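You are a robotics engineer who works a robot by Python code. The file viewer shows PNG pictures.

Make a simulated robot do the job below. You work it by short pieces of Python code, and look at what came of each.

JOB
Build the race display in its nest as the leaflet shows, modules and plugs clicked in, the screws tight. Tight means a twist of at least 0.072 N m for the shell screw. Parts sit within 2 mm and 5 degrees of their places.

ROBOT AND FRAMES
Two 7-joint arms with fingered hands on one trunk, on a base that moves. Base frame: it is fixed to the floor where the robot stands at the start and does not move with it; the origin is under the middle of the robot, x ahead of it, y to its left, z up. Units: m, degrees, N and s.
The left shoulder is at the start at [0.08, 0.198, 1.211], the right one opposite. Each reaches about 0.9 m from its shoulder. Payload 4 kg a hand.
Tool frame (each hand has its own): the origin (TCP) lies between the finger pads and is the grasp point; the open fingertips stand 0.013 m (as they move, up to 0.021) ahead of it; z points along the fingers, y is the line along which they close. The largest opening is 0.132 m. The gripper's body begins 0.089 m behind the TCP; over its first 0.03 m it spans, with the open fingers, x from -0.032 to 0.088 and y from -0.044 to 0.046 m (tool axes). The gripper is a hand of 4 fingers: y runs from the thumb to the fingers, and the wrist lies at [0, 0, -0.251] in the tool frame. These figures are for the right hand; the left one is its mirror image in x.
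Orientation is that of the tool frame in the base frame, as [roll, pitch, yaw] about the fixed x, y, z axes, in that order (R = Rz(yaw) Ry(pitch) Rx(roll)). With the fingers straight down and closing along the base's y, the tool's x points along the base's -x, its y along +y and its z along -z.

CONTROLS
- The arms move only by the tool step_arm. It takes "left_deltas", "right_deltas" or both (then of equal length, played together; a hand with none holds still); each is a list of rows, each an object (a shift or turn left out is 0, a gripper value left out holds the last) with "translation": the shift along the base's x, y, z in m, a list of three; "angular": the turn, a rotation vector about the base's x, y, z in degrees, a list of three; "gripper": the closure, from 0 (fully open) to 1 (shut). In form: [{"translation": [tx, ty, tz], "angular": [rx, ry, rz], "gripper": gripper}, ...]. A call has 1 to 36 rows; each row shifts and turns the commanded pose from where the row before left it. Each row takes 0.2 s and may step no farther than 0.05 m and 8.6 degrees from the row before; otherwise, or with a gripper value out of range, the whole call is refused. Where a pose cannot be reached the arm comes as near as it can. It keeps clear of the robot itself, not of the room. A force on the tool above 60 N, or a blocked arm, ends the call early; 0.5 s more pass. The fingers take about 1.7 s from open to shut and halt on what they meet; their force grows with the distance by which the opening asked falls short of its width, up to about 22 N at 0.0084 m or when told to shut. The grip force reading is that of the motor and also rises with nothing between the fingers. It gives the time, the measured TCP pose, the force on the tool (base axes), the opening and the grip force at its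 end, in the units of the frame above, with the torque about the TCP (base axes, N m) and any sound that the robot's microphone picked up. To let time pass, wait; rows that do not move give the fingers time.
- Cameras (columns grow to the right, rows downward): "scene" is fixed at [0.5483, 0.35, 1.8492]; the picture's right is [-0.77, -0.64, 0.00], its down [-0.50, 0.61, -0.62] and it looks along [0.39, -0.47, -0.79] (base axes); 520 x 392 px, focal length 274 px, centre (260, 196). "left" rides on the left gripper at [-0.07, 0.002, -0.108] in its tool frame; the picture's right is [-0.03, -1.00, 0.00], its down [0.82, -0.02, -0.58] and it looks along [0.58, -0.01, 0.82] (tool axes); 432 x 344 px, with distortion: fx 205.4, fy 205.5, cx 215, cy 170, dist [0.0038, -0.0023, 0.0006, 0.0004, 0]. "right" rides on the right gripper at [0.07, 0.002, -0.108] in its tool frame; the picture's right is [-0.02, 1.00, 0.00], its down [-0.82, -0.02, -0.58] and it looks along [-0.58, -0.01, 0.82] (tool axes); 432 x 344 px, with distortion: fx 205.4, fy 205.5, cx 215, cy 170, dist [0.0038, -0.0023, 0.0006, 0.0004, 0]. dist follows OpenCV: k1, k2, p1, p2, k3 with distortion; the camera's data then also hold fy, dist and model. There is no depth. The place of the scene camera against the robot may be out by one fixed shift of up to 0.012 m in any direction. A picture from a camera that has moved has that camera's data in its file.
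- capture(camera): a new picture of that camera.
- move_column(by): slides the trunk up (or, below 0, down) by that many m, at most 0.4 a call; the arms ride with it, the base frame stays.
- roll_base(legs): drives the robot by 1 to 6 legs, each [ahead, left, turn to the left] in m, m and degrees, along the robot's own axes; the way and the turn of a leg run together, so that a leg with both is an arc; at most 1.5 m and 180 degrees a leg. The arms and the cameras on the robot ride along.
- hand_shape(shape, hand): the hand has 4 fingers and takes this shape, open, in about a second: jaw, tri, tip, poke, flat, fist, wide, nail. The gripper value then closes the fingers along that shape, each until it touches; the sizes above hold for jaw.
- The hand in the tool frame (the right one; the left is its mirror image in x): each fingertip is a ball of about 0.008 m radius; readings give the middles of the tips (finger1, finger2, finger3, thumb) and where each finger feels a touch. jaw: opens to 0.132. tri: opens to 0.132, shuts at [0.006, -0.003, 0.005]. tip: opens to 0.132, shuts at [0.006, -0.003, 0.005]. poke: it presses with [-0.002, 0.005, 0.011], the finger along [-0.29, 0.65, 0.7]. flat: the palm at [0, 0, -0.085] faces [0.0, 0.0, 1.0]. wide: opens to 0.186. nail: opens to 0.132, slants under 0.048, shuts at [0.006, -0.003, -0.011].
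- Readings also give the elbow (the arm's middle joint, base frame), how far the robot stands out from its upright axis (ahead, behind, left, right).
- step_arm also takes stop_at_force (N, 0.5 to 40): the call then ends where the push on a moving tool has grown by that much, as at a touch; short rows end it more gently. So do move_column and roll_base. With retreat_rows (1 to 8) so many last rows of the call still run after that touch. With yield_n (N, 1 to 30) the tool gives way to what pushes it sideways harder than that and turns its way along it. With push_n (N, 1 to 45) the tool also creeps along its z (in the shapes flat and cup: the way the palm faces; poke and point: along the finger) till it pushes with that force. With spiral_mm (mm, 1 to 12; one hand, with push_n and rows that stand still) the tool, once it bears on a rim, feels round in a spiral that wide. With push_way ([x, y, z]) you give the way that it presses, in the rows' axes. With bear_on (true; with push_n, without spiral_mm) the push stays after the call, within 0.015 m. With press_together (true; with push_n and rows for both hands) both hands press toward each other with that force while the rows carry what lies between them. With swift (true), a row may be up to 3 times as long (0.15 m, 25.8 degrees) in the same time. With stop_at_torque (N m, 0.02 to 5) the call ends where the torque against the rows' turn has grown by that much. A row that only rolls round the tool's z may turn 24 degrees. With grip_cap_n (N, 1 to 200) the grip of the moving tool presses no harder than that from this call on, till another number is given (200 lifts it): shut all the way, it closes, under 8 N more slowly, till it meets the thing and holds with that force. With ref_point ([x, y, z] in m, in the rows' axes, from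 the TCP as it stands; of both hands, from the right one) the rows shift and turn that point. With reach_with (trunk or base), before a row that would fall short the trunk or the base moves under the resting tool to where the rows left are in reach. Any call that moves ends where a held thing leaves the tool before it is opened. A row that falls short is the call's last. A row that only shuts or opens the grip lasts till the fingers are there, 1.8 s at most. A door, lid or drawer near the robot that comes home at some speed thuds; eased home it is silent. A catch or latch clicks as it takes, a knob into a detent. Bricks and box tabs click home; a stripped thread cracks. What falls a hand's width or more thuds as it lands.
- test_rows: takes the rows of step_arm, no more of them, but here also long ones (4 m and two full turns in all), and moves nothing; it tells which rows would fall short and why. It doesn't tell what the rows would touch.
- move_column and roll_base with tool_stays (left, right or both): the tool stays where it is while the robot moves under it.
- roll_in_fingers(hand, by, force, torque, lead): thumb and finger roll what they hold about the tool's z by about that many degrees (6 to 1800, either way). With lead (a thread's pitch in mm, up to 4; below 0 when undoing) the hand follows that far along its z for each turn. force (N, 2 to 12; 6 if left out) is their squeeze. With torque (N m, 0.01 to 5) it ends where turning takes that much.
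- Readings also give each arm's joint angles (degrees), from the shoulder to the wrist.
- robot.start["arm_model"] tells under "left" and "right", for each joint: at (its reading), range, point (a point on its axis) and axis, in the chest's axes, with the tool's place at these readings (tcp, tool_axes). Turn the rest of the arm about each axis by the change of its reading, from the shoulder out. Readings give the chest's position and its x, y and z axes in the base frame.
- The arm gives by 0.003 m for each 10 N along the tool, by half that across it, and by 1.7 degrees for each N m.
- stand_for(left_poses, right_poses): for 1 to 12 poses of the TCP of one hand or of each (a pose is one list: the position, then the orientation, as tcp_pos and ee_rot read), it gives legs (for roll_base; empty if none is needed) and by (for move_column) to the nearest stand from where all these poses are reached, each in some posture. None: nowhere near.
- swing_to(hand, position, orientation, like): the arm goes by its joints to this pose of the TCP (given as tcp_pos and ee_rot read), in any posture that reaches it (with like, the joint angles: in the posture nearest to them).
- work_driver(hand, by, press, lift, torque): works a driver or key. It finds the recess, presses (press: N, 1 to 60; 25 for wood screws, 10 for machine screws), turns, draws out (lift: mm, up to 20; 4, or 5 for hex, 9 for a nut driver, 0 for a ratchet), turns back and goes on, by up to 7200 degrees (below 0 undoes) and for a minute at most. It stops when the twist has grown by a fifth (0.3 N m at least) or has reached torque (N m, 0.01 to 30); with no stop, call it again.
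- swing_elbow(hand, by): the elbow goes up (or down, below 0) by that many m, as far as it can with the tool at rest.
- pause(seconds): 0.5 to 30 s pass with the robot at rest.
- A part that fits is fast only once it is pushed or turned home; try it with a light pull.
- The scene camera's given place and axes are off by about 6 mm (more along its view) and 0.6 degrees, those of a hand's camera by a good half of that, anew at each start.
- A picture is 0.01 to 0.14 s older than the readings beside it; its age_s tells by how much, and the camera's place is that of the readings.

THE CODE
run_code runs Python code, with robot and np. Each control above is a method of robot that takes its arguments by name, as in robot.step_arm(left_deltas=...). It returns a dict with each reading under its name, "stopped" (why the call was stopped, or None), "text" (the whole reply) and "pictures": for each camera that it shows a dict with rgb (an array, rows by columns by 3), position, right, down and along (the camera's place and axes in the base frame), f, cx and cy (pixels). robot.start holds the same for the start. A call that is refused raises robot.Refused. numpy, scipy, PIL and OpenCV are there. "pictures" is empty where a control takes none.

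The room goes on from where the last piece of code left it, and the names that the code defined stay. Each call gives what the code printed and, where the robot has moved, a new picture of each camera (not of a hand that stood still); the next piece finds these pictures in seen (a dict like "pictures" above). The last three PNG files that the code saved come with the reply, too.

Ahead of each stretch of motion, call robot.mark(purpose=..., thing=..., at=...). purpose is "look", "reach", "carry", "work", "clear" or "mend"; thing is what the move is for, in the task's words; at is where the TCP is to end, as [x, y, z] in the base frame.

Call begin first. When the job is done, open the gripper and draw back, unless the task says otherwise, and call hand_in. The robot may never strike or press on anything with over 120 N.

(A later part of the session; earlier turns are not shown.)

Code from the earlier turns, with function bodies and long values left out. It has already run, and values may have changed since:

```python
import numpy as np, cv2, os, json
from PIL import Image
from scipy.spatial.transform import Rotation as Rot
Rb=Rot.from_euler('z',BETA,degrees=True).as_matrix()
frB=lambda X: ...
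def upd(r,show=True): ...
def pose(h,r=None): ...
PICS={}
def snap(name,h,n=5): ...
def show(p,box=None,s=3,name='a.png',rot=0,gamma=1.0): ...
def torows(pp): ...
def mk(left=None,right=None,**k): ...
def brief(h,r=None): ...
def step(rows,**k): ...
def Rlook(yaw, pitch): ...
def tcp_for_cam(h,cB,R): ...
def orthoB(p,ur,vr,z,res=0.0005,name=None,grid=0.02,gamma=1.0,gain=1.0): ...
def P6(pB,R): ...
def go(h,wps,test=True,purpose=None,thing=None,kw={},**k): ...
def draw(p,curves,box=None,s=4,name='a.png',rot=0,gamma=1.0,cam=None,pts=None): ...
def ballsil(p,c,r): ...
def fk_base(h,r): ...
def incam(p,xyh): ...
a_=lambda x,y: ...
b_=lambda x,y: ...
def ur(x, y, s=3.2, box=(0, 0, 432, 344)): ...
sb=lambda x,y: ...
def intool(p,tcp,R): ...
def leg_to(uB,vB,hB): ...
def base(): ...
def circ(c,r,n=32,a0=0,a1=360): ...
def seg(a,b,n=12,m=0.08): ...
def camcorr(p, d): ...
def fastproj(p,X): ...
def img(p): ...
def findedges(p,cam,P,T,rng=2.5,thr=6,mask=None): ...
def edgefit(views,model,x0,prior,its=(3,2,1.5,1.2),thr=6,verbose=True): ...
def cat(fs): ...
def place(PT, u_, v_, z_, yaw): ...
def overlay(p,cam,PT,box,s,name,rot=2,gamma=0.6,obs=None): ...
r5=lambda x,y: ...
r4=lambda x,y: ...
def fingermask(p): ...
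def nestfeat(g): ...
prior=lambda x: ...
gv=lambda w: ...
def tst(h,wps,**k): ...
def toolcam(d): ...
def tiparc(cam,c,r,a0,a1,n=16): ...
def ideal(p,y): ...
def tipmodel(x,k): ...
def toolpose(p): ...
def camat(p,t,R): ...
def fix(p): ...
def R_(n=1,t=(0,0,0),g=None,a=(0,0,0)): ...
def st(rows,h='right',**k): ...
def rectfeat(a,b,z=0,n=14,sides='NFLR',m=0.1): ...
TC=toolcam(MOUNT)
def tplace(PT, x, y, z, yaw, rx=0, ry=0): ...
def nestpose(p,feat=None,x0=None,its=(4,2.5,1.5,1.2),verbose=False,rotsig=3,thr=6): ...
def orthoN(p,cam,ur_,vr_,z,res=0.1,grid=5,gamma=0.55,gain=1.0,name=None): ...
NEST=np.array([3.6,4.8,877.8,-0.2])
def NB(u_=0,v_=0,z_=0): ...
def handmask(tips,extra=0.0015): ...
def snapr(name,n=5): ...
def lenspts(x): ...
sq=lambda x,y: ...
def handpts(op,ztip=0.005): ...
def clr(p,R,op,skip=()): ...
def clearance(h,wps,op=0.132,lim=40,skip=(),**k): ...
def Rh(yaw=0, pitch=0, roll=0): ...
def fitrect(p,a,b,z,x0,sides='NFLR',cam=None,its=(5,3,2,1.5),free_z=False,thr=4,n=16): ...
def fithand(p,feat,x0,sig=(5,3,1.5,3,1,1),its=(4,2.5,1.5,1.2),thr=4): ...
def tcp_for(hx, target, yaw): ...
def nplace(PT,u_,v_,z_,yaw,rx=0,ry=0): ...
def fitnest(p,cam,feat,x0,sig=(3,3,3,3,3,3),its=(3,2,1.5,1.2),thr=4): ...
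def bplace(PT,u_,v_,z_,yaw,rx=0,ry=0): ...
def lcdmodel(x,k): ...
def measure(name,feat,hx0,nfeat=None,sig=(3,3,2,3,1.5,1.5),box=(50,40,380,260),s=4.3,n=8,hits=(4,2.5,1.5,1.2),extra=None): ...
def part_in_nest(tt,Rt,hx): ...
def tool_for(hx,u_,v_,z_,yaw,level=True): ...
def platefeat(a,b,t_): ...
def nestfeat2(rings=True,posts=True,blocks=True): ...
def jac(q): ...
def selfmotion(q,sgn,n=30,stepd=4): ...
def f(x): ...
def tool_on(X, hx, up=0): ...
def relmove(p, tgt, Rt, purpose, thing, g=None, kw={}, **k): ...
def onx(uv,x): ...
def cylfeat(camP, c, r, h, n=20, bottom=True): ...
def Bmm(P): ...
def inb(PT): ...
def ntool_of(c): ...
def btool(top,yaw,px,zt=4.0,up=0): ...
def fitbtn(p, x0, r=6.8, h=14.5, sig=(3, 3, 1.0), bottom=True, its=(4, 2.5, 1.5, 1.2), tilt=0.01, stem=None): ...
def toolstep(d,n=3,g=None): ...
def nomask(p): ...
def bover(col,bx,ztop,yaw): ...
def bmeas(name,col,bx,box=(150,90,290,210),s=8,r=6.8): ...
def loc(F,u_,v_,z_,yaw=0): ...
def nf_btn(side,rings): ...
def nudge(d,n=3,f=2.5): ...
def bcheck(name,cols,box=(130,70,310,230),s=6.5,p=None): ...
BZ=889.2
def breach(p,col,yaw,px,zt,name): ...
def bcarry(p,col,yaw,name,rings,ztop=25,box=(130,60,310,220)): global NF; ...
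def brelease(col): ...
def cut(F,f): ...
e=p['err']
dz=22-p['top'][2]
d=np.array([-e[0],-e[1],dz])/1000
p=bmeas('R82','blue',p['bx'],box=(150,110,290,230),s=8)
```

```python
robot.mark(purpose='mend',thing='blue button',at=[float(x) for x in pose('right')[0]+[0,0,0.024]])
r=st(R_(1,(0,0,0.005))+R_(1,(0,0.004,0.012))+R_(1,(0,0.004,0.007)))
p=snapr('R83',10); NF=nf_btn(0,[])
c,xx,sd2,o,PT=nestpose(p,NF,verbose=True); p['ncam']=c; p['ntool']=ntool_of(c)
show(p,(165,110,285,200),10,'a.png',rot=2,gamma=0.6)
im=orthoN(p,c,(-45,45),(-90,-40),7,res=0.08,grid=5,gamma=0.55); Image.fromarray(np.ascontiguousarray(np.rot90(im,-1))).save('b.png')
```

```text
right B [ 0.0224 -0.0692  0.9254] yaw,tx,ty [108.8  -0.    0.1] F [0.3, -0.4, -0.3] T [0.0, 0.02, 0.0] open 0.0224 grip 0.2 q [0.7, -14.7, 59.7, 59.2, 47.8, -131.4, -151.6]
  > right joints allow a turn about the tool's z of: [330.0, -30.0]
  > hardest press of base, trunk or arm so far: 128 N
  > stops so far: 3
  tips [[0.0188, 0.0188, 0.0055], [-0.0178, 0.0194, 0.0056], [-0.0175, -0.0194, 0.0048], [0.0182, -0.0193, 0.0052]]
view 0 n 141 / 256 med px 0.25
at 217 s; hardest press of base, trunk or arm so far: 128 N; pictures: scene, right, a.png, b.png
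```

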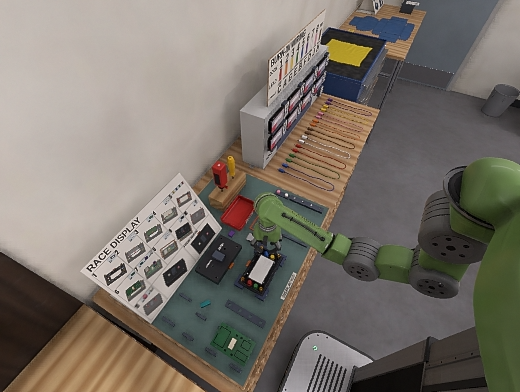

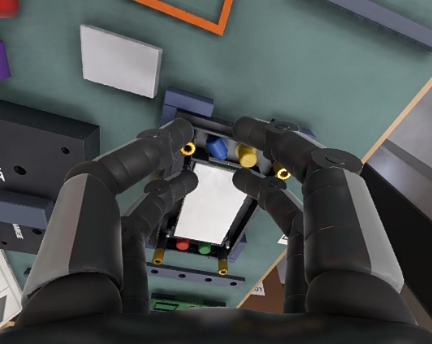

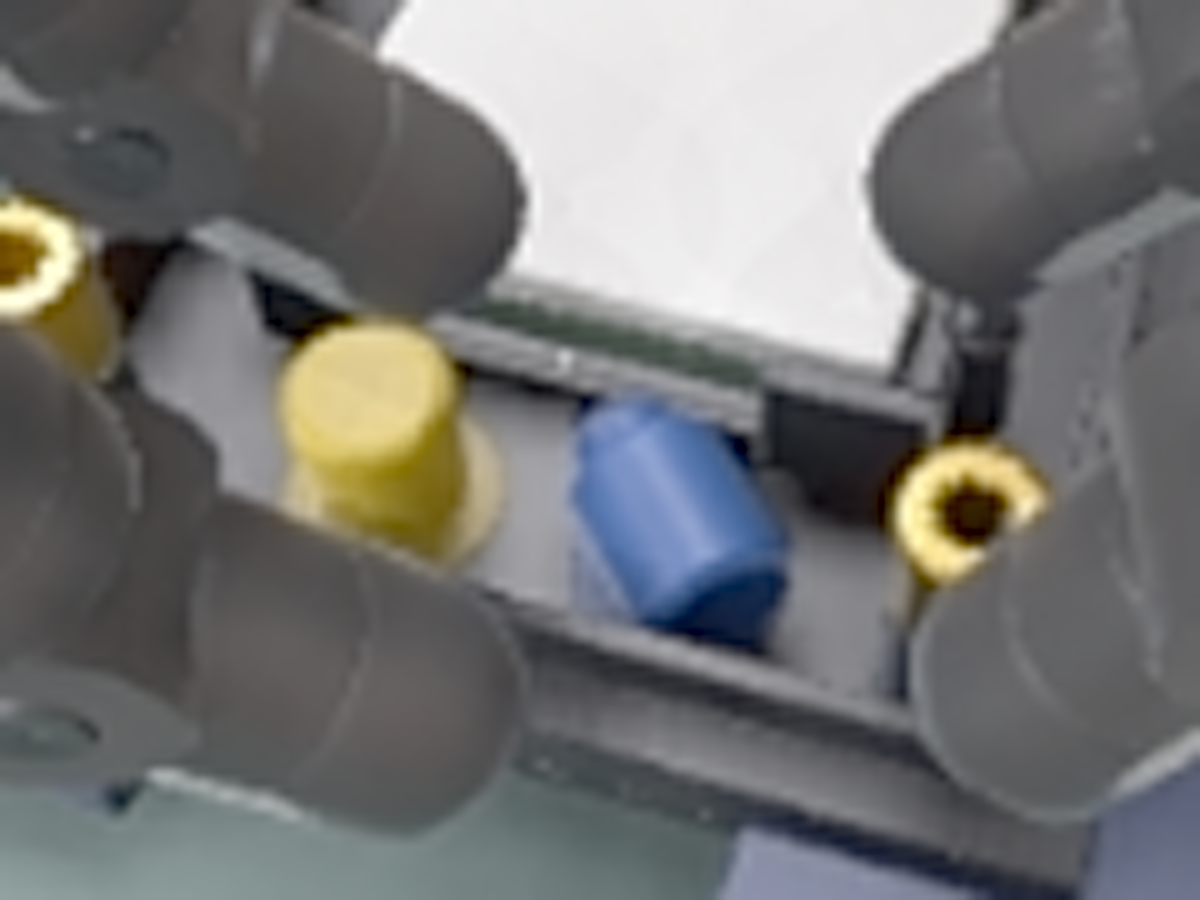

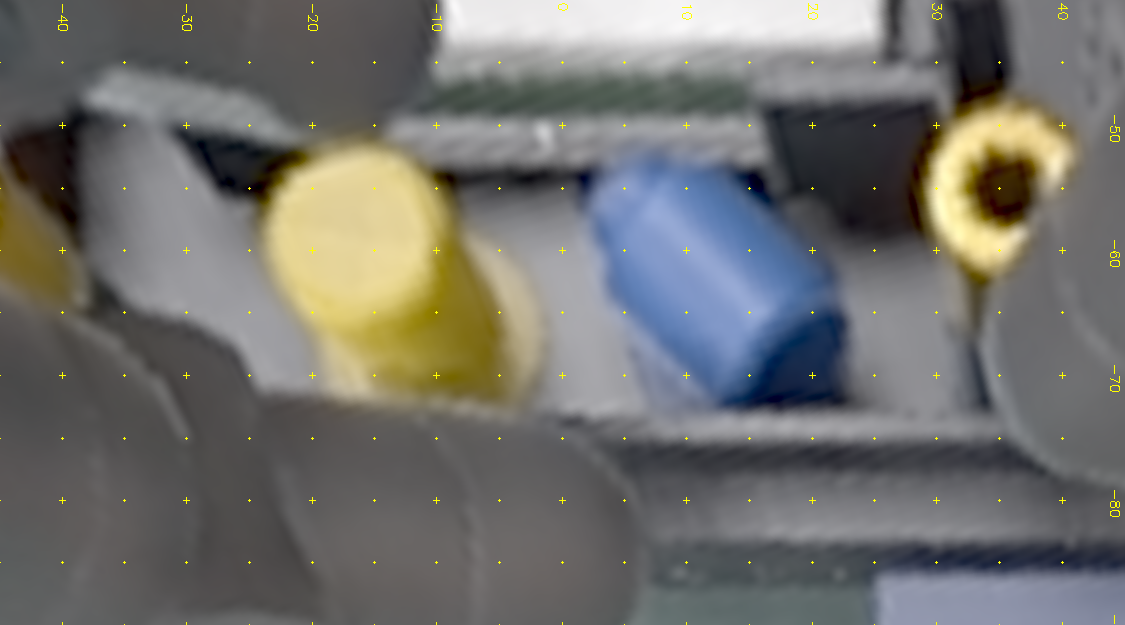

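```python
def sd_box(P,c,h):
    q=np.abs(P-c)-h; return np.linalg.norm(np.maximum(q,0),axis=1)+np.minimum(q.max(1),0)
def sd_cyl(P,c,r,z0,z1,ch=0):
    a=np.hypot(P[:,0]-c[0],P[:,1]-c[1])-(r-ch); b=np.abs(P[:,2]-(z0+z1)/2)-((z1-z0)/2-ch)
    return np.hypot(np.maximum(a,0),np.maximum(b,0))+np.minimum(np.maximum(a,b),0)-ch
def sd_nest(P,yellow=True):
    D=[P[:,2]+np.where((np.abs(P[:,0])<47)&(np.abs(P[:,1])<81),0,8),sd_box(P,np.array([0,0,7]),np.array([27,49,7.3])),sd_box(P,np.array([0,-77,6]),np.array([44,1,6.8])),sd_box(P,np.array([0,-79,4]),np.array([47,3,5]))]
    for s in(1,-1):
        D+=[sd_box(P,np.array([s*23,-50.6,7]),np.array([7.3,1.4,7.3])),sd_box(P,np.array([s*29,-42,7]),np.array([1.4,10,7.3])),sd_cyl(P,(s*36.5,-70.5),5.5,-5,32.7),sd_cyl(P,(s*32,-42),2,0,21.5),sd_cyl(P,(s*32,-42),3.5,0,16),sd_box(P,np.array([s*43,0,6]),np.array([1,78,6.8]))]
    if yellow: D.append(sd_cyl(P,(-13,-64),6.8,-5,14.5,1.0))
    return np.min(D,0)
def fingerpts(y,x):
    out=[]
    yd=np.interp(y,[6,13,19.5,32,47],[26,30.5,34.7,44,55]); yp=np.interp(y,[6,19.5,47],[42,45,53])
    for s in(1,-1):
        J=np.array([[x,s*y,5,8],[x,s*yd,-12,9.5],[x,s*yp,-41,11]])
        for a,b in zip(J[:-1],J[1:]):
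            for w in np.linspace(0,1,7): out.append(a*(1-w)+b*w)
    return np.array(out)
def clear_pose(c,phi,pitch,roll,y,holder,yellow=True):
    # c: midpoint of the holding pair (nest mm). tool axes: y along the closing line
    Rl=Rot.from_euler('z',phi,degrees=True).as_matrix()@Rot.from_euler('x',-pitch,degrees=True).as_matrix()@Rot.from_euler('y',roll,degrees=True).as_matrix()@np.array([[0,-1,0],[-1,0,0],[0,0,-1.]])
    A=np.r_[fingerpts(y,holder),fingerpts(y,-holder)]; P=(A[:,:3]-[holder,0,5])@Rl.T+c
    return (sd_nest(P,yellow)-A[:,3]).min(),Rl
from scipy.optimize import differential_evolution
def cost(x,yellow,ret=False):
    ub,vb,z,phi,pitch,roll=x; c=np.array([ub,vb,z]); dz=(z-6.8)*np.cos(np.radians(roll)); y=np.sqrt(max(14.8**2-dz**2,1))
    cl=min(clear_pose(c,phi,pitch,roll,y+0.7,-18,yellow)[0],clear_pose(c,phi,pitch,roll,y-1.5,-18,yellow)[0])
    w=np.degrees(np.arcsin(min(dz/14.8,1)))
    return (w,cl) if ret else w+30*max(0,-0.3-cl)
for yl in(True,False):
    s_=differential_evolution(cost,[(-5,22),(-68,-60),(7,20),(-10,40),(-20,50),(-20,20)],args=(yl,),seed=1,maxiter=60,popsize=12,tol=0.01,polish=False)
    print(yl,s_.x.round(1),cost(s_.x,yl,True))
```

```text
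True [ 17.  -63.8  15.4  19.2  10.8  -4.9] (np.float64(35.55931346188914), np.float64(-0.25388716999754735))
False [  7.4 -64.8   9.8   0.9  30.5  -9. ] (np.float64(11.693724058644747), np.float64(-0.2622416525386022))
at 217 s; hardest press of base, trunk or arm so far: 128 N; pictures: none, as the robot has not moved
```

```python
def sd_lying(P,c,ang,z=6.8):
    a=np.array([np.cos(np.radians(ang)),np.sin(np.radians(ang)),0]); d=P-np.r_[c,z]; s=d@a; r_=np.linalg.norm(d-np.outer(s,a),axis=1)
    def cy(r,s0,s1,ch):
        A=r_-(r-ch); B=np.abs(s-(s0+s1)/2)-((s1-s0)/2-ch); return np.hypot(np.maximum(A,0),np.maximum(B,0))+np.minimum(np.maximum(A,B),0)-ch
    return np.minimum(cy(6.8,-7.25,7.25,1),cy(4.75,7,10.3,0.5))
EX=[]
def sd_nest(P,yellow=True):
    D=[P[:,2]+np.where((np.abs(P[:,0])<47)&(np.abs(P[:,1])<81),0,8),sd_box(P,np.array([0,0,7]),np.array([27,49,7.3])),sd_box(P,np.array([0,-76.1,6]),np.array([43,1,6.5])),sd_box(P,np.array([0,-78.5,4]),np.array([47,3,5]))]
    for s in(1,-1):
        D+=[sd_box(P,np.array([s*23,-50.7,7]),np.array([7.3,1.4,7.3])),sd_box(P,np.array([s*29,-42,7]),np.array([1.4,10,7.3])),sd_cyl(P,(s*36.5,-70.5),5.5,-5,32.7),sd_cyl(P,(s*32,-42),2,0,21.5),sd_cyl(P,(s*32,-42),3.5,0,16),sd_box(P,np.array([s*42.1,0,6]),np.array([1,77,6.5])),sd_box(P,np.array([s*43,-88,-2]),np.array([17.5,6.6,6.7]))]
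    if yellow: D.append(sd_cyl(P,(-13,-64),6.8,-5,14.5,1.0))
    for f in EX: D.append(f(P))
    return np.min(D,0)
# fit the lying button
def lyfeat(cp,c,ang,z=6.8,tilt=0,stem=True):
    a=np.array([np.cos(np.radians(ang))*np.cos(np.radians(tilt)),np.sin(np.radians(ang))*np.cos(np.radians(tilt)),np.sin(np.radians(tilt))]); C=np.r_[c,z]
    zz=-a; xx=np.cross([0,0,1.],zz); xx/=np.linalg.norm(xx); M=np.c_[xx,np.cross(zz,xx),zz]; top=C+zz*7.25
    cl=M.T@(cp-top); d=np.degrees(np.arctan2(cl[1],cl[0])); da=np.degrees(np.arccos(6.8/np.hypot(*cl[:2]))); F=[]
    for s_ in(-1,1):
        e=np.radians(d+s_*da); q=6.8*np.array([np.cos(e),np.sin(e),0]); F.append(seg(q-[0,0,1],q-[0,0,13.5],10,0.05))
    if cl[2]>0: F+=[circ([0,0,-0.4],6.4,12,d+da+10,d+350-da),circ([0,0,-17.3],4.6,6,d-45,d+45)]
    else: F+=[circ([0,0,-0.4],6.4,12,d-da+10,d+da-10),circ([0,0,-17.3],4.6,6,d+135,d+225)]
    F=cat(F); return F[0]@M.T+top,F[1]@M.T
RN=Rb@Rot.from_euler('z',NEST[3],degrees=True).as_matrix()
toN=lambda P:(np.array(P)-NB())@RN*1000
p=PICS['R83']; c=p['ncam']; model=lambda x,k:place(lyfeat(toN(c['position']),x[:2],x[2]),*NEST)
x0=np.array([12.9,-63.9,129]); x,sd,obs=edgefit([(nomask(p),lambda x:c)],model,x0,lambda x:(x-x0)/np.array([2,2,8]),its=(2.5,2,1.5),thr=5); print(x,sd); BLUE=x
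overlay(p,c,model(x,0),(185,125,265,175),14,'a.png',gamma=0.6,obs=obs[0])
EX=[lambda P:sd_lying(P,BLUE[:2],BLUE[2])]
def cost(x,ret=False):
    z,phi,pitch,off=x; c=np.array([-13,-64,z]); d=np.array([np.cos(np.radians(phi)),np.sin(np.radians(phi)),0])
    cl=min(clear_pose(c+off*d,phi,pitch,0,16.2,-18,False)[0],clear_pose(c,phi,pitch,0,13.2,-18,False)[0])
    return cl if ret else z+10*max(0,-0.3-cl)+0.01*abs(pitch)
s_=differential_evolution(cost,[(9,20),(-35,10),(0,40),(-0.8,0.8)],seed=1,maxiter=50,popsize=12,tol=0.001,polish=False); print(s_.x.round(1),cost(s_.x,True))
for phi in(-8,-12,-16,-20):
    for pit in(0,15,30):
        print(phi,pit,[round(cost([z,phi,pit,-0.6],True),1) for z in(12,13,14,15,16)])
```

```text
view 0 n 33 / 38 med px 0.33
[ 12.633  -62.9628 133.1337] [0.221  0.2119 2.1808]
[ 16.4 -15.7  13.    0.3] -0.2991757288567447
-8 0 [np.float64(-4.5), np.float64(-4.5), np.float64(-4.5), np.float64(-4.5), np.float64(-4.5)]
-8 15 [np.float64(-4.2), np.float64(-3.5), np.float64(-2.9), np.float64(-2.9), np.float64(-2.9)]
-8 30 [np.float64(-4.8), np.float64(-4.0), np.float64(-3.2), np.float64(-2.4), np.float64(-2.3)]
-12 0 [np.float64(-3.1), np.float64(-3.0), np.float64(-3.0), np.float64(-3.0), np.float64(-3.0)]
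-12 15 [np.float64(-3.5), np.float64(-2.8), np.float64(-2.1), np.float64(-1.6), np.float64(-1.6)]
-12 30 [np.float64(-4.1), np.float64(-3.4), np.float64(-2.7), np.float64(-1.9), np.float64(-1.3)]
-16 0 [np.float64(-2.3), np.float64(-1.8), np.float64(-1.5), np.float64(-1.5), np.float64(-1.5)]
-16 15 [np.float64(-2.8), np.float64(-2.1), np.float64(-1.8), np.float64(-1.4), np.float64(-0.8)]
-16 30 [np.float64(-3.8), np.float64(-3.2), np.float64(-2.6), np.float64(-2.1), np.float64(-1.5)]
-20 0 [np.float64(-2.9), np.float64(-2.7), np.float64(-2.4), np.float64(-1.9), np.float64(-1.6)]
-20 15 [np.float64(-3.6), np.float64(-3.4), np.float64(-3.0), np.float64(-2.5), np.float64(-1.9)]
-20 30 [np.float64(-4.7), np.float64(-4.2), np.float64(-3.8), np.float64(-3.2), np.float64(-2.5)]
at 217 s; hardest press of base, trunk or arm so far: 128 N; pictures: a.png
```

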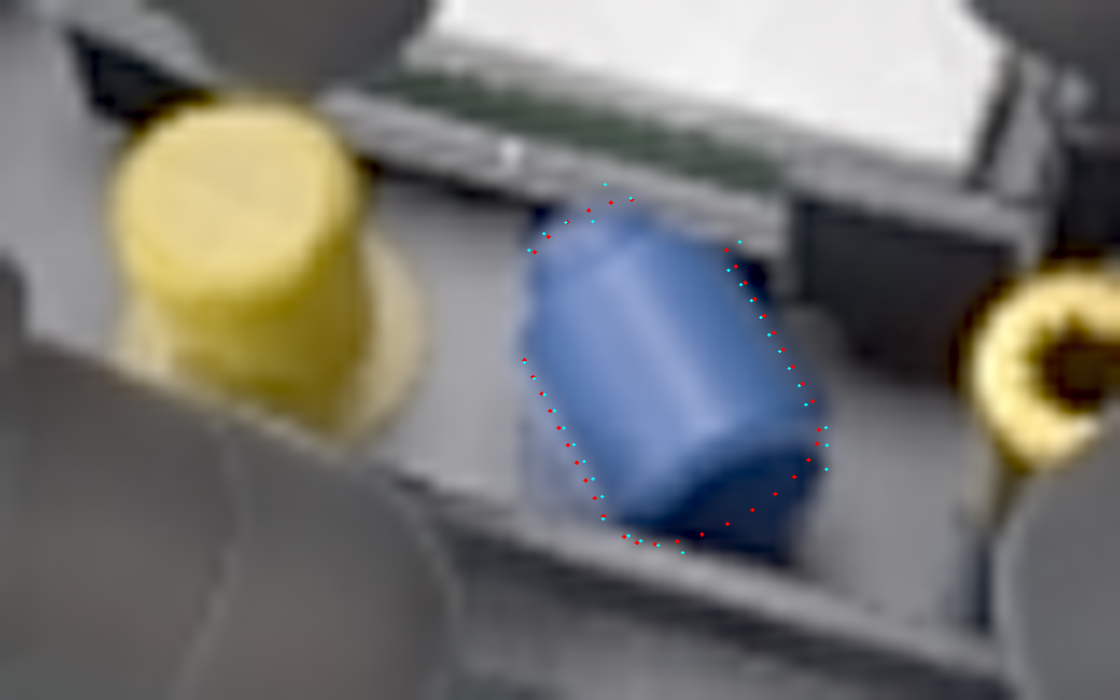

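```python
def pinchpose(c,phi,pitch,roll=0,holder=-18):
    Rl=Rot.from_euler('z',phi,degrees=True).as_matrix()@Rot.from_euler('x',-pitch,degrees=True).as_matrix()@Rot.from_euler('y',roll,degrees=True).as_matrix()@np.array([[0,-1,0],[-1,0,0],[0,0,-1.]])
    R=RN@Rl; return NB(*c)-R@np.array([holder,0,5])/1000,R
def where(name,holder=-18,feat=None):
    p=snapr(name,8); c,xx,sd2,o,PT=nestpose(p,feat or NF,verbose=True); p['ncam']=c; tt,Rt=p['ntool']=ntool_of(c)
    tips=np.array([toN(tt+Rt@t_) for t_ in p['tips']]); p['ntips']=tips
    k=[1,2] if holder<0 else [0,3]; print('tips in nest',tips[k].round(1).tolist(),'mid',tips[k].mean(0).round(2),'sd',sd2[:3].round(2)); p['mid']=tips[k].mean(0); p['PT']=PT; p['o']=o
    return p
t,R=pinchpose([-13,-64,22],-17,10)
p=PICS['R83']
t1=t+[0,0,0.022]
r=go('right',[(t1,R,gv(0.0175)),(t,R)],purpose='mend',thing='yellow button (out of the way of the fallen blue one)',start=p['ntool'],smooth=0.012)
p=where('R84'); overlay(p,p['ncam'],p['PT'],(150,110,290,230),8,'a.png',obs=p['o'])
```

```text
right B [-0.0136 -0.0754  0.9101] yaw,tx,ty [72.4 -9.6  3.1] F [-0.1, -0.4, 0.1] T [0.02, 0.0, -0.01] open 0.0173 grip 0.1 q [-4.5, -22.1, 65.3, 56.8, 37.6, -130.3, -112.9]
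  > right joints allow a turn about the tool's z of: [290.0, -70.0]
  > hardest press of base, trunk or arm so far: 128 N
  > stops so far: 3
view 0 n 74 / 256 med px 0.17
tips in nest [[-27.9, -59.5, 24.0], [2.9, -69.1, 23.5]] mid [-12.51 -64.28  23.75] sd [0.46 0.27 0.56]
at 219 s; hardest press of base, trunk or arm so far: 128 N; pictures: scene, right, a.png
```

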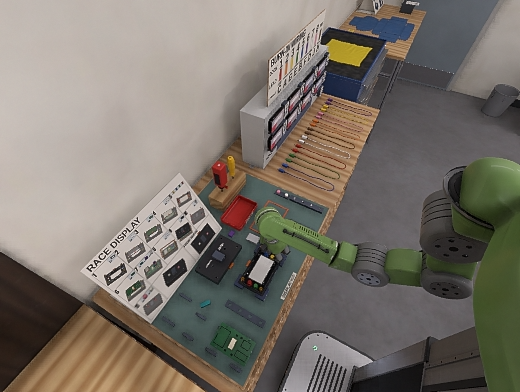

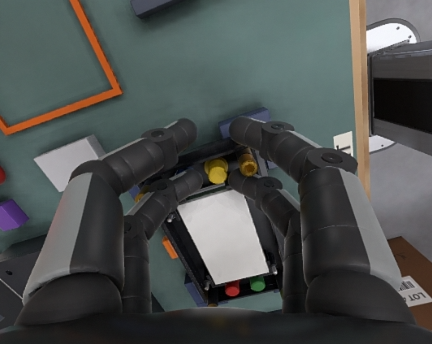

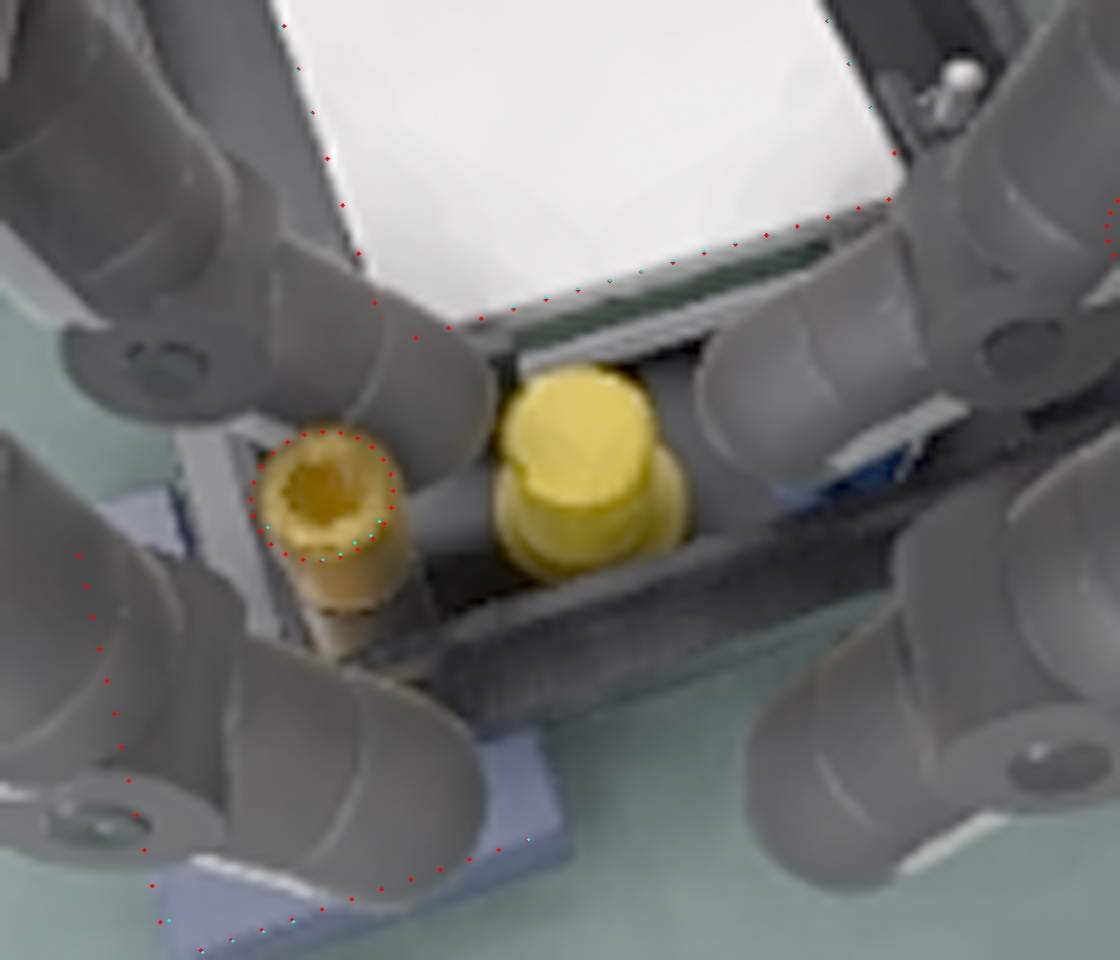

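```python
r=nudge([-1.0,0.3,-8.6],f=4)
p=where('R85'); overlay(p,p['ncam'],p['PT'],(150,110,290,230),8,'a.png',obs=p['o'])
```

```text
STOPPED: stopped in row 3 (right hand): the force on the tool changed by as much as was asked; the commanded pose now lies on the row's line, as far along as the tool got
right B [-0.0153 -0.0765  0.9015] yaw,tx,ty [72.6 -9.4  3. ] F [0.7, -1.0, 1.8] T [0.06, 0.04, 0.04] open 0.0173 grip 0.2 q [-4.5, -21.9, 64.2, 56.9, 36.9, -128.8, -113.9]
  > right_touch: [-, [-0.0246, 0.0193, 0.006], [-0.0132, -0.0196, 0.0096], -]
  > right joints allow a turn about the tool's z of: [290.0, -60.0]
  > hardest press of base, trunk or arm so far: 128 N
  > stops so far: 3
  > stopped in row 3 (right hand): the force on the tool changed by as much as was asked; the commanded pose now lies on the row's line, as far along as the tool got
  tips [[0.0178, 0.0171, 0.0045], [-0.0186, 0.0156, 0.005], [-0.0178, -0.0156, 0.0046], [0.0178, -0.0166, 0.0043]]
view 0 n 73 / 256 med px 0.18
tips in nest [[-27.9, -59.1, 16.5], [1.8, -68.9, 16.9]] mid [-13.04 -64.04  16.68] sd [0.44 0.29 0.56]
at 220 s; hardest press of base, trunk or arm so far: 128 N; pictures: scene, right, a.png
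```

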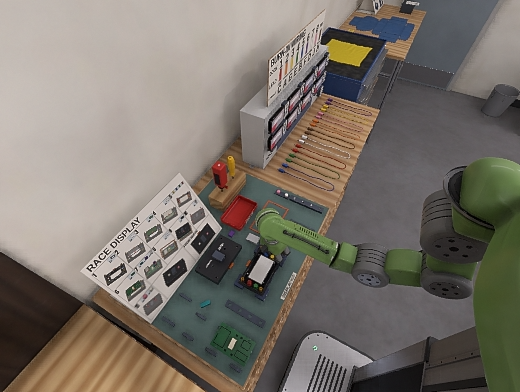

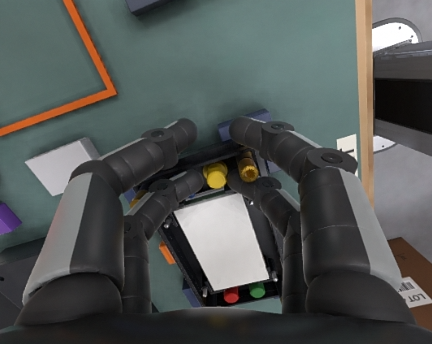

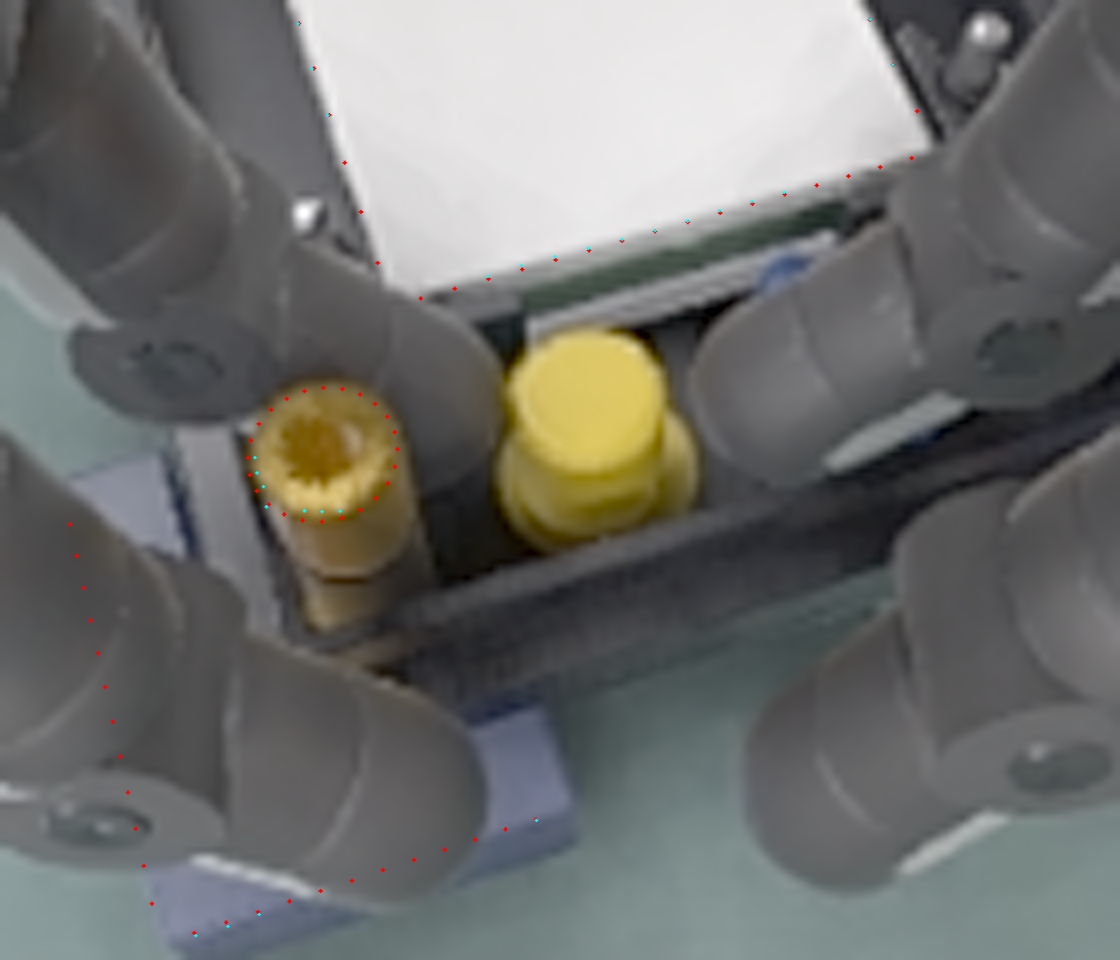

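```python
r=st(R_(1,g=gv(0.0140)))
r=st(R_(3,(0,0,-0.001)),stop_at_force=5)
p=where('R86'); overlay(p,p['ncam'],p['PT'],(150,110,290,230),8,'a.png',obs=p['o'])
```

```text
right B [-0.0157 -0.0759  0.9013] yaw,tx,ty [72.5 -9.5  3.1] F [0.1, -1.5, 2.2] T [0.02, 0.01, -0.01] open 0.0127 grip 0.0 q [-4.6, -22.0, 64.2, 57.0, 36.8, -128.8, -113.6]
  > left_mean force: [0.43, 0.24, 0.05]
  > right_mean force: [0.06, -0.93, 1.27]
  > right_touch: [-, [-0.0218, 0.0113, 0.0062], [-0.0198, -0.0077, 0.0063], -]
  > right joints allow a turn about the tool's z of: [290.0, -60.0]
  > hardest press of base, trunk or arm so far: 128 N
  > stops so far: 3
  tips [[0.0176, 0.0095, 0.0045], [-0.018, 0.0131, 0.0043], [-0.0181, -0.0139, 0.0053], [0.0183, -0.0116, 0.0036]]
right B [-0.0158 -0.0742  0.9003] yaw,tx,ty [72.6 -9.4  3. ] F [-0.3, -0.3, 4.5] T [0.1, 0.03, 0.06] open 0.0133 grip 0.2 q [-4.4, -22.0, 63.9, 57.1, 36.6, -128.5, -114.1]
  > right_touch: [-, [-0.0244, 0.0178, 0.0043], [-0.0128, -0.0148, 0.0075], -]
  > right joints allow a turn about the tool's z of: [290.0, -60.0]
  > hardest press of base, trunk or arm so far: 128 N
  > stops so far: 3
  tips [[0.0183, 0.0152, 0.0047], [-0.0175, 0.0154, 0.0046], [-0.0181, -0.0139, 0.0053], [0.0184, -0.0146, 0.005]]
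view 0 n 69 / 256 med px 0.17
tips in nest [[-28.7, -60.6, 15.8], [-0.5, -68.7, 15.0]] mid [-14.58 -64.68  15.4 ] sd [0.49 0.31 0.63]
at 222 s; hardest press of base, trunk or arm so far: 128 N; pictures: scene, right, a.png
```

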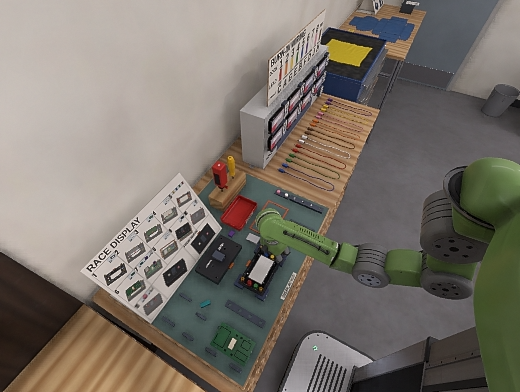

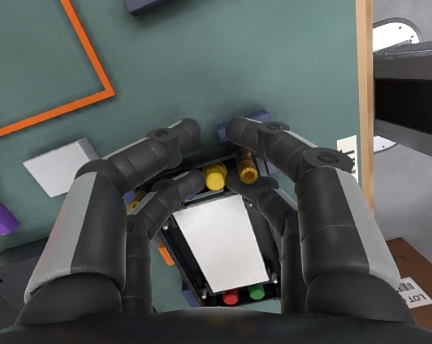

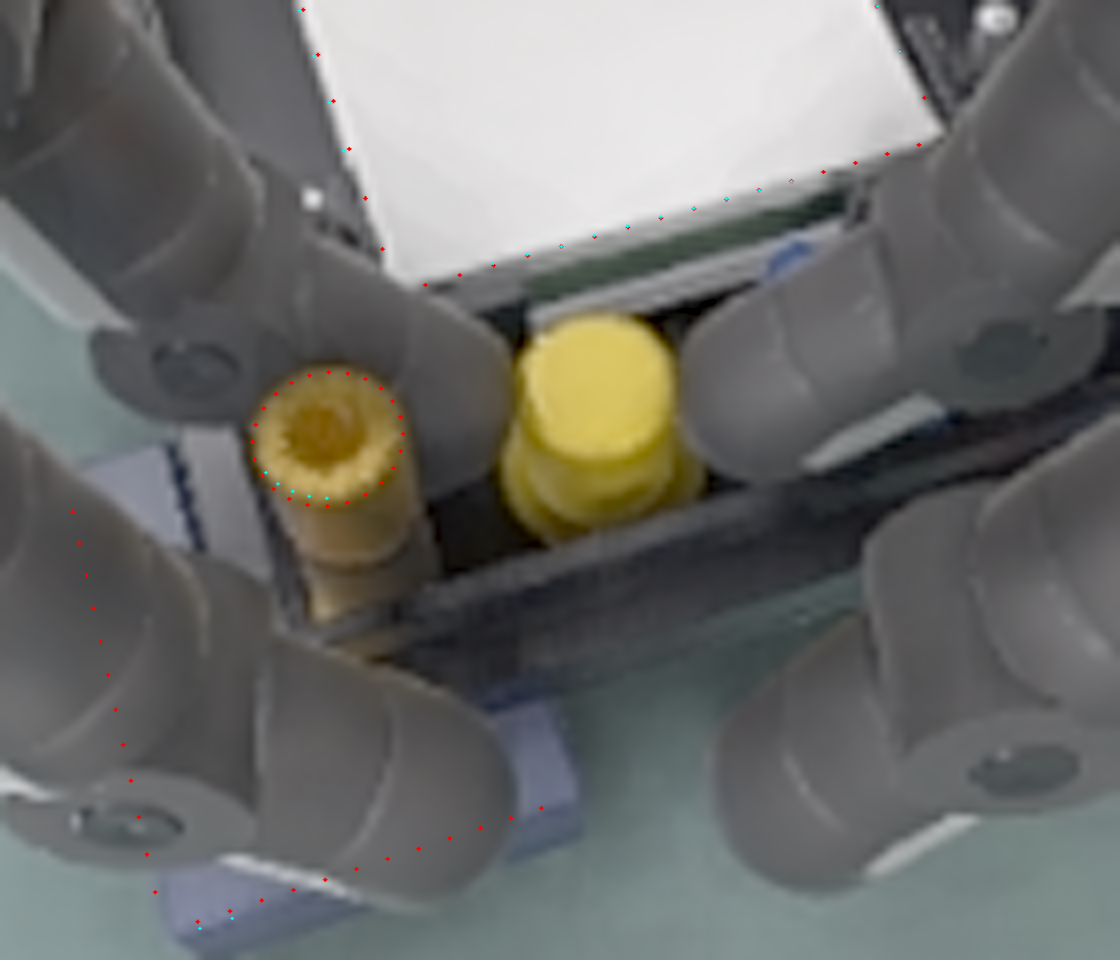

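```python
r=st(R_(1,g=1.0),grip_cap_n=6)
r=st(R_(1,(0,0,0.003))+R_(1,(0,0,0.005))+R_(1,(0,0,0.003)))
p=snapr('R87',6); x,sd,PT,o=fitbtn(nomask(p),[-18,0,5.5,0,-10],tilt=3,sig=(2,1.5,0.7)); print(x,sd); p['bx']=x
overlay(p,TC,PT,(150,110,290,230),8,'a.png',gamma=0.7,obs=o)
```

```text
right B [-0.0169 -0.0749  0.9007] yaw,tx,ty [72.6 -9.5  3.1] F [0.4, -1.7, 2.6] T [0.03, 0.04, 0.01] open 0.0046 grip 6.2 q [-4.5, -22.1, 63.9, 57.1, 36.6, -128.4, -114.0]
  > left_mean force: [-0.01, -0.13, 0.08]
  > right_mean force: [-0.13, -1.74, 3.39]
  > right_touch: [-, [-0.0214, 0.0098, 0.004], [-0.0188, -0.0078, 0.0044], -]
  > right joints allow a turn about the tool's z of: [290.0, -60.0]
  > hardest press of base, trunk or arm so far: 128 N
  > stops so far: 3
  tips [[0.0184, 0.0062, 0.0038], [-0.0182, 0.0115, 0.0051], [-0.018, -0.014, 0.0044], [0.0176, -0.0064, 0.0038]]
right B [-0.0162 -0.075   0.9116] yaw,tx,ty [72.6 -9.5  3. ] F [0.4, 0.1, 0.2] T [0.03, 0.0, 0.03] open 0.0042 grip 6.3 q [-4.6, -22.7, 65.7, 57.1, 37.7, -130.4, -112.8]
  > right_touch: [-, [-0.0198, 0.0072, 0.0046], [-0.0198, -0.0077, 0.0061], -]
  > right joints allow a turn about the tool's z of: [290.0, -70.0]
  > hardest press of base, trunk or arm so far: 128 N
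  > stops so far: 3
  tips [[0.0184, 0.0062, 0.0038], [-0.0182, 0.0115, 0.0051], [-0.018, -0.014, 0.0044], [0.0176, -0.0064, 0.0038]]
view 0 n 30 / 44 med px 0.13
[-20.4396  -0.53     5.2395  -0.5547  -9.3972] [0.6412 0.2877 0.6405 1.65   1.7216]
at 225 s; hardest press of base, trunk or arm so far: 128 N; pictures: scene, right, a.png
```

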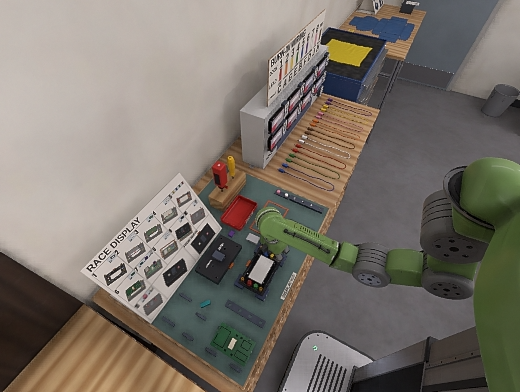

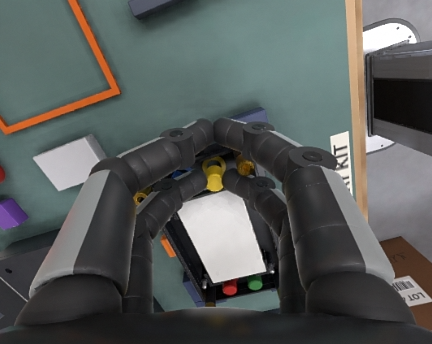

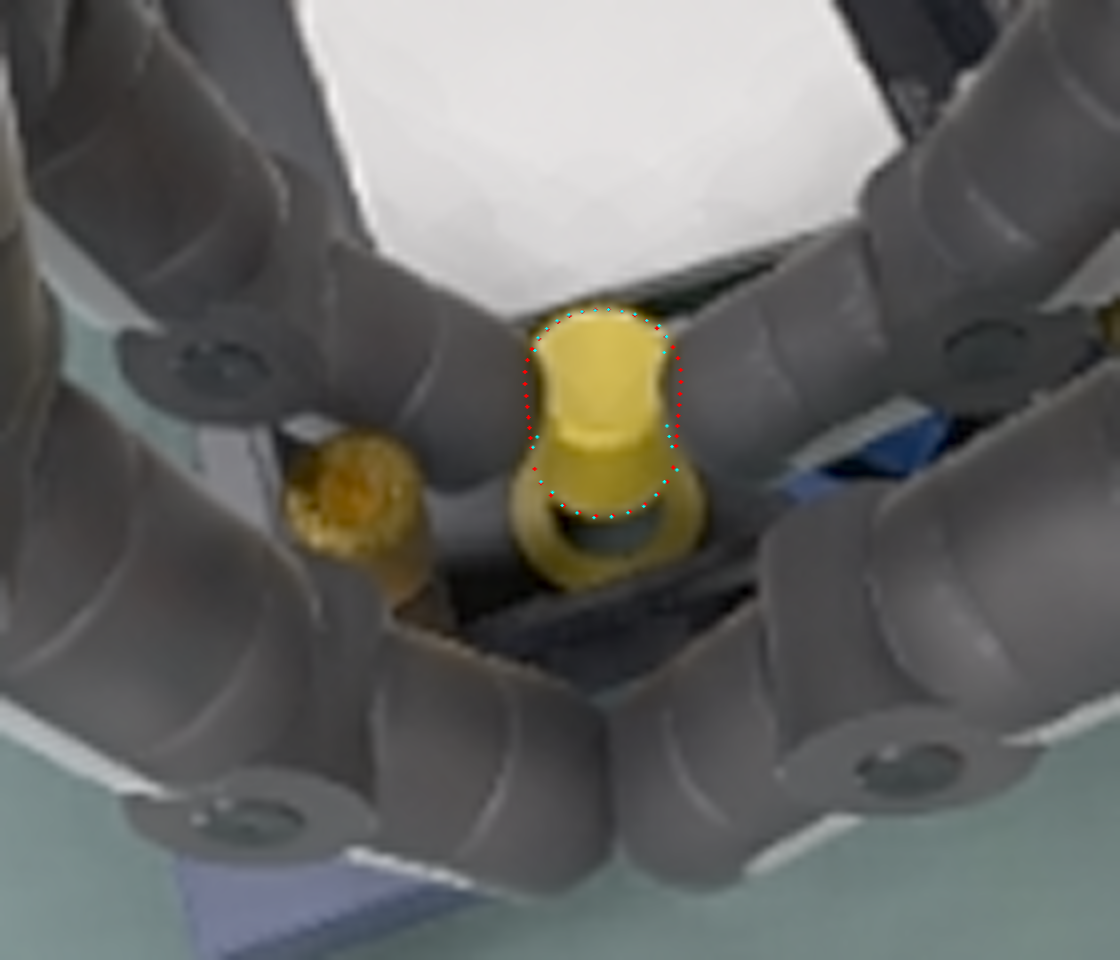

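```python
p0,R0=pose('right'); bx=p['bx']
tgt=frB(np.r_[38.7,164.3,BZ+9]/1000)-R0@(bx[:3]/1000)
r=go('right',[(p0+[0,0,0.027]+0.05*(tgt-p0)*[1,1,0],R0),(np.r_[tgt[:2],p0[2]+0.027]-0.1*(tgt-p0)*[1,1,0],R0),(tgt,R0)],purpose='mend',thing='yellow button (parked in the holder)',smooth=0.015,vmax=0.04)
HOLD=cat([circ([u_,v_,875],5.5,24) for u_,v_ in[(38.7,164.3),(-1.1,164.5),(-40.9,164.7),(-80.9,165)]])
p=snapr('R88',8); x,sd,PT,o=fitbtn(nomask(p),bx,tilt=2,sig=(1.5,1,0.7)); print(x,sd); p['bx']=x
overlay(p,fix(p),inb(HOLD),(130,90,430,230),4.5,'a.png',gamma=0.7)
overlay(p,TC,PT,(150,110,290,230),8,'b.png',gamma=0.7,obs=o)
```

```text
right B [0.0332 0.147  0.9043] yaw,tx,ty [72.4 -9.7  3.2] F [-1.0, -0.2, -0.2] T [-0.02, 0.02, 0.0] open 0.0041 grip 6.2 q [-30.3, 9.7, 51.8, 30.3, 35.9, -123.2, -90.3]
  > right_touch: [-, [-0.0194, 0.0066, 0.005], [-0.0201, -0.0073, 0.0056], -]
  > right joints allow a turn about the tool's z of: [270.0, -90.0]
  > hardest press of base, trunk or arm so far: 128 N
  > stops so far: 3
view 0 n 30 / 44 med px 0.15
[-20.6142  -0.6542   5.0941  -0.688   -8.5791] [0.5813 0.2352 0.6073 1.2575 1.4382]
at 227 s; hardest press of base, trunk or arm so far: 128 N; pictures: scene, right, a.png, b.png
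```

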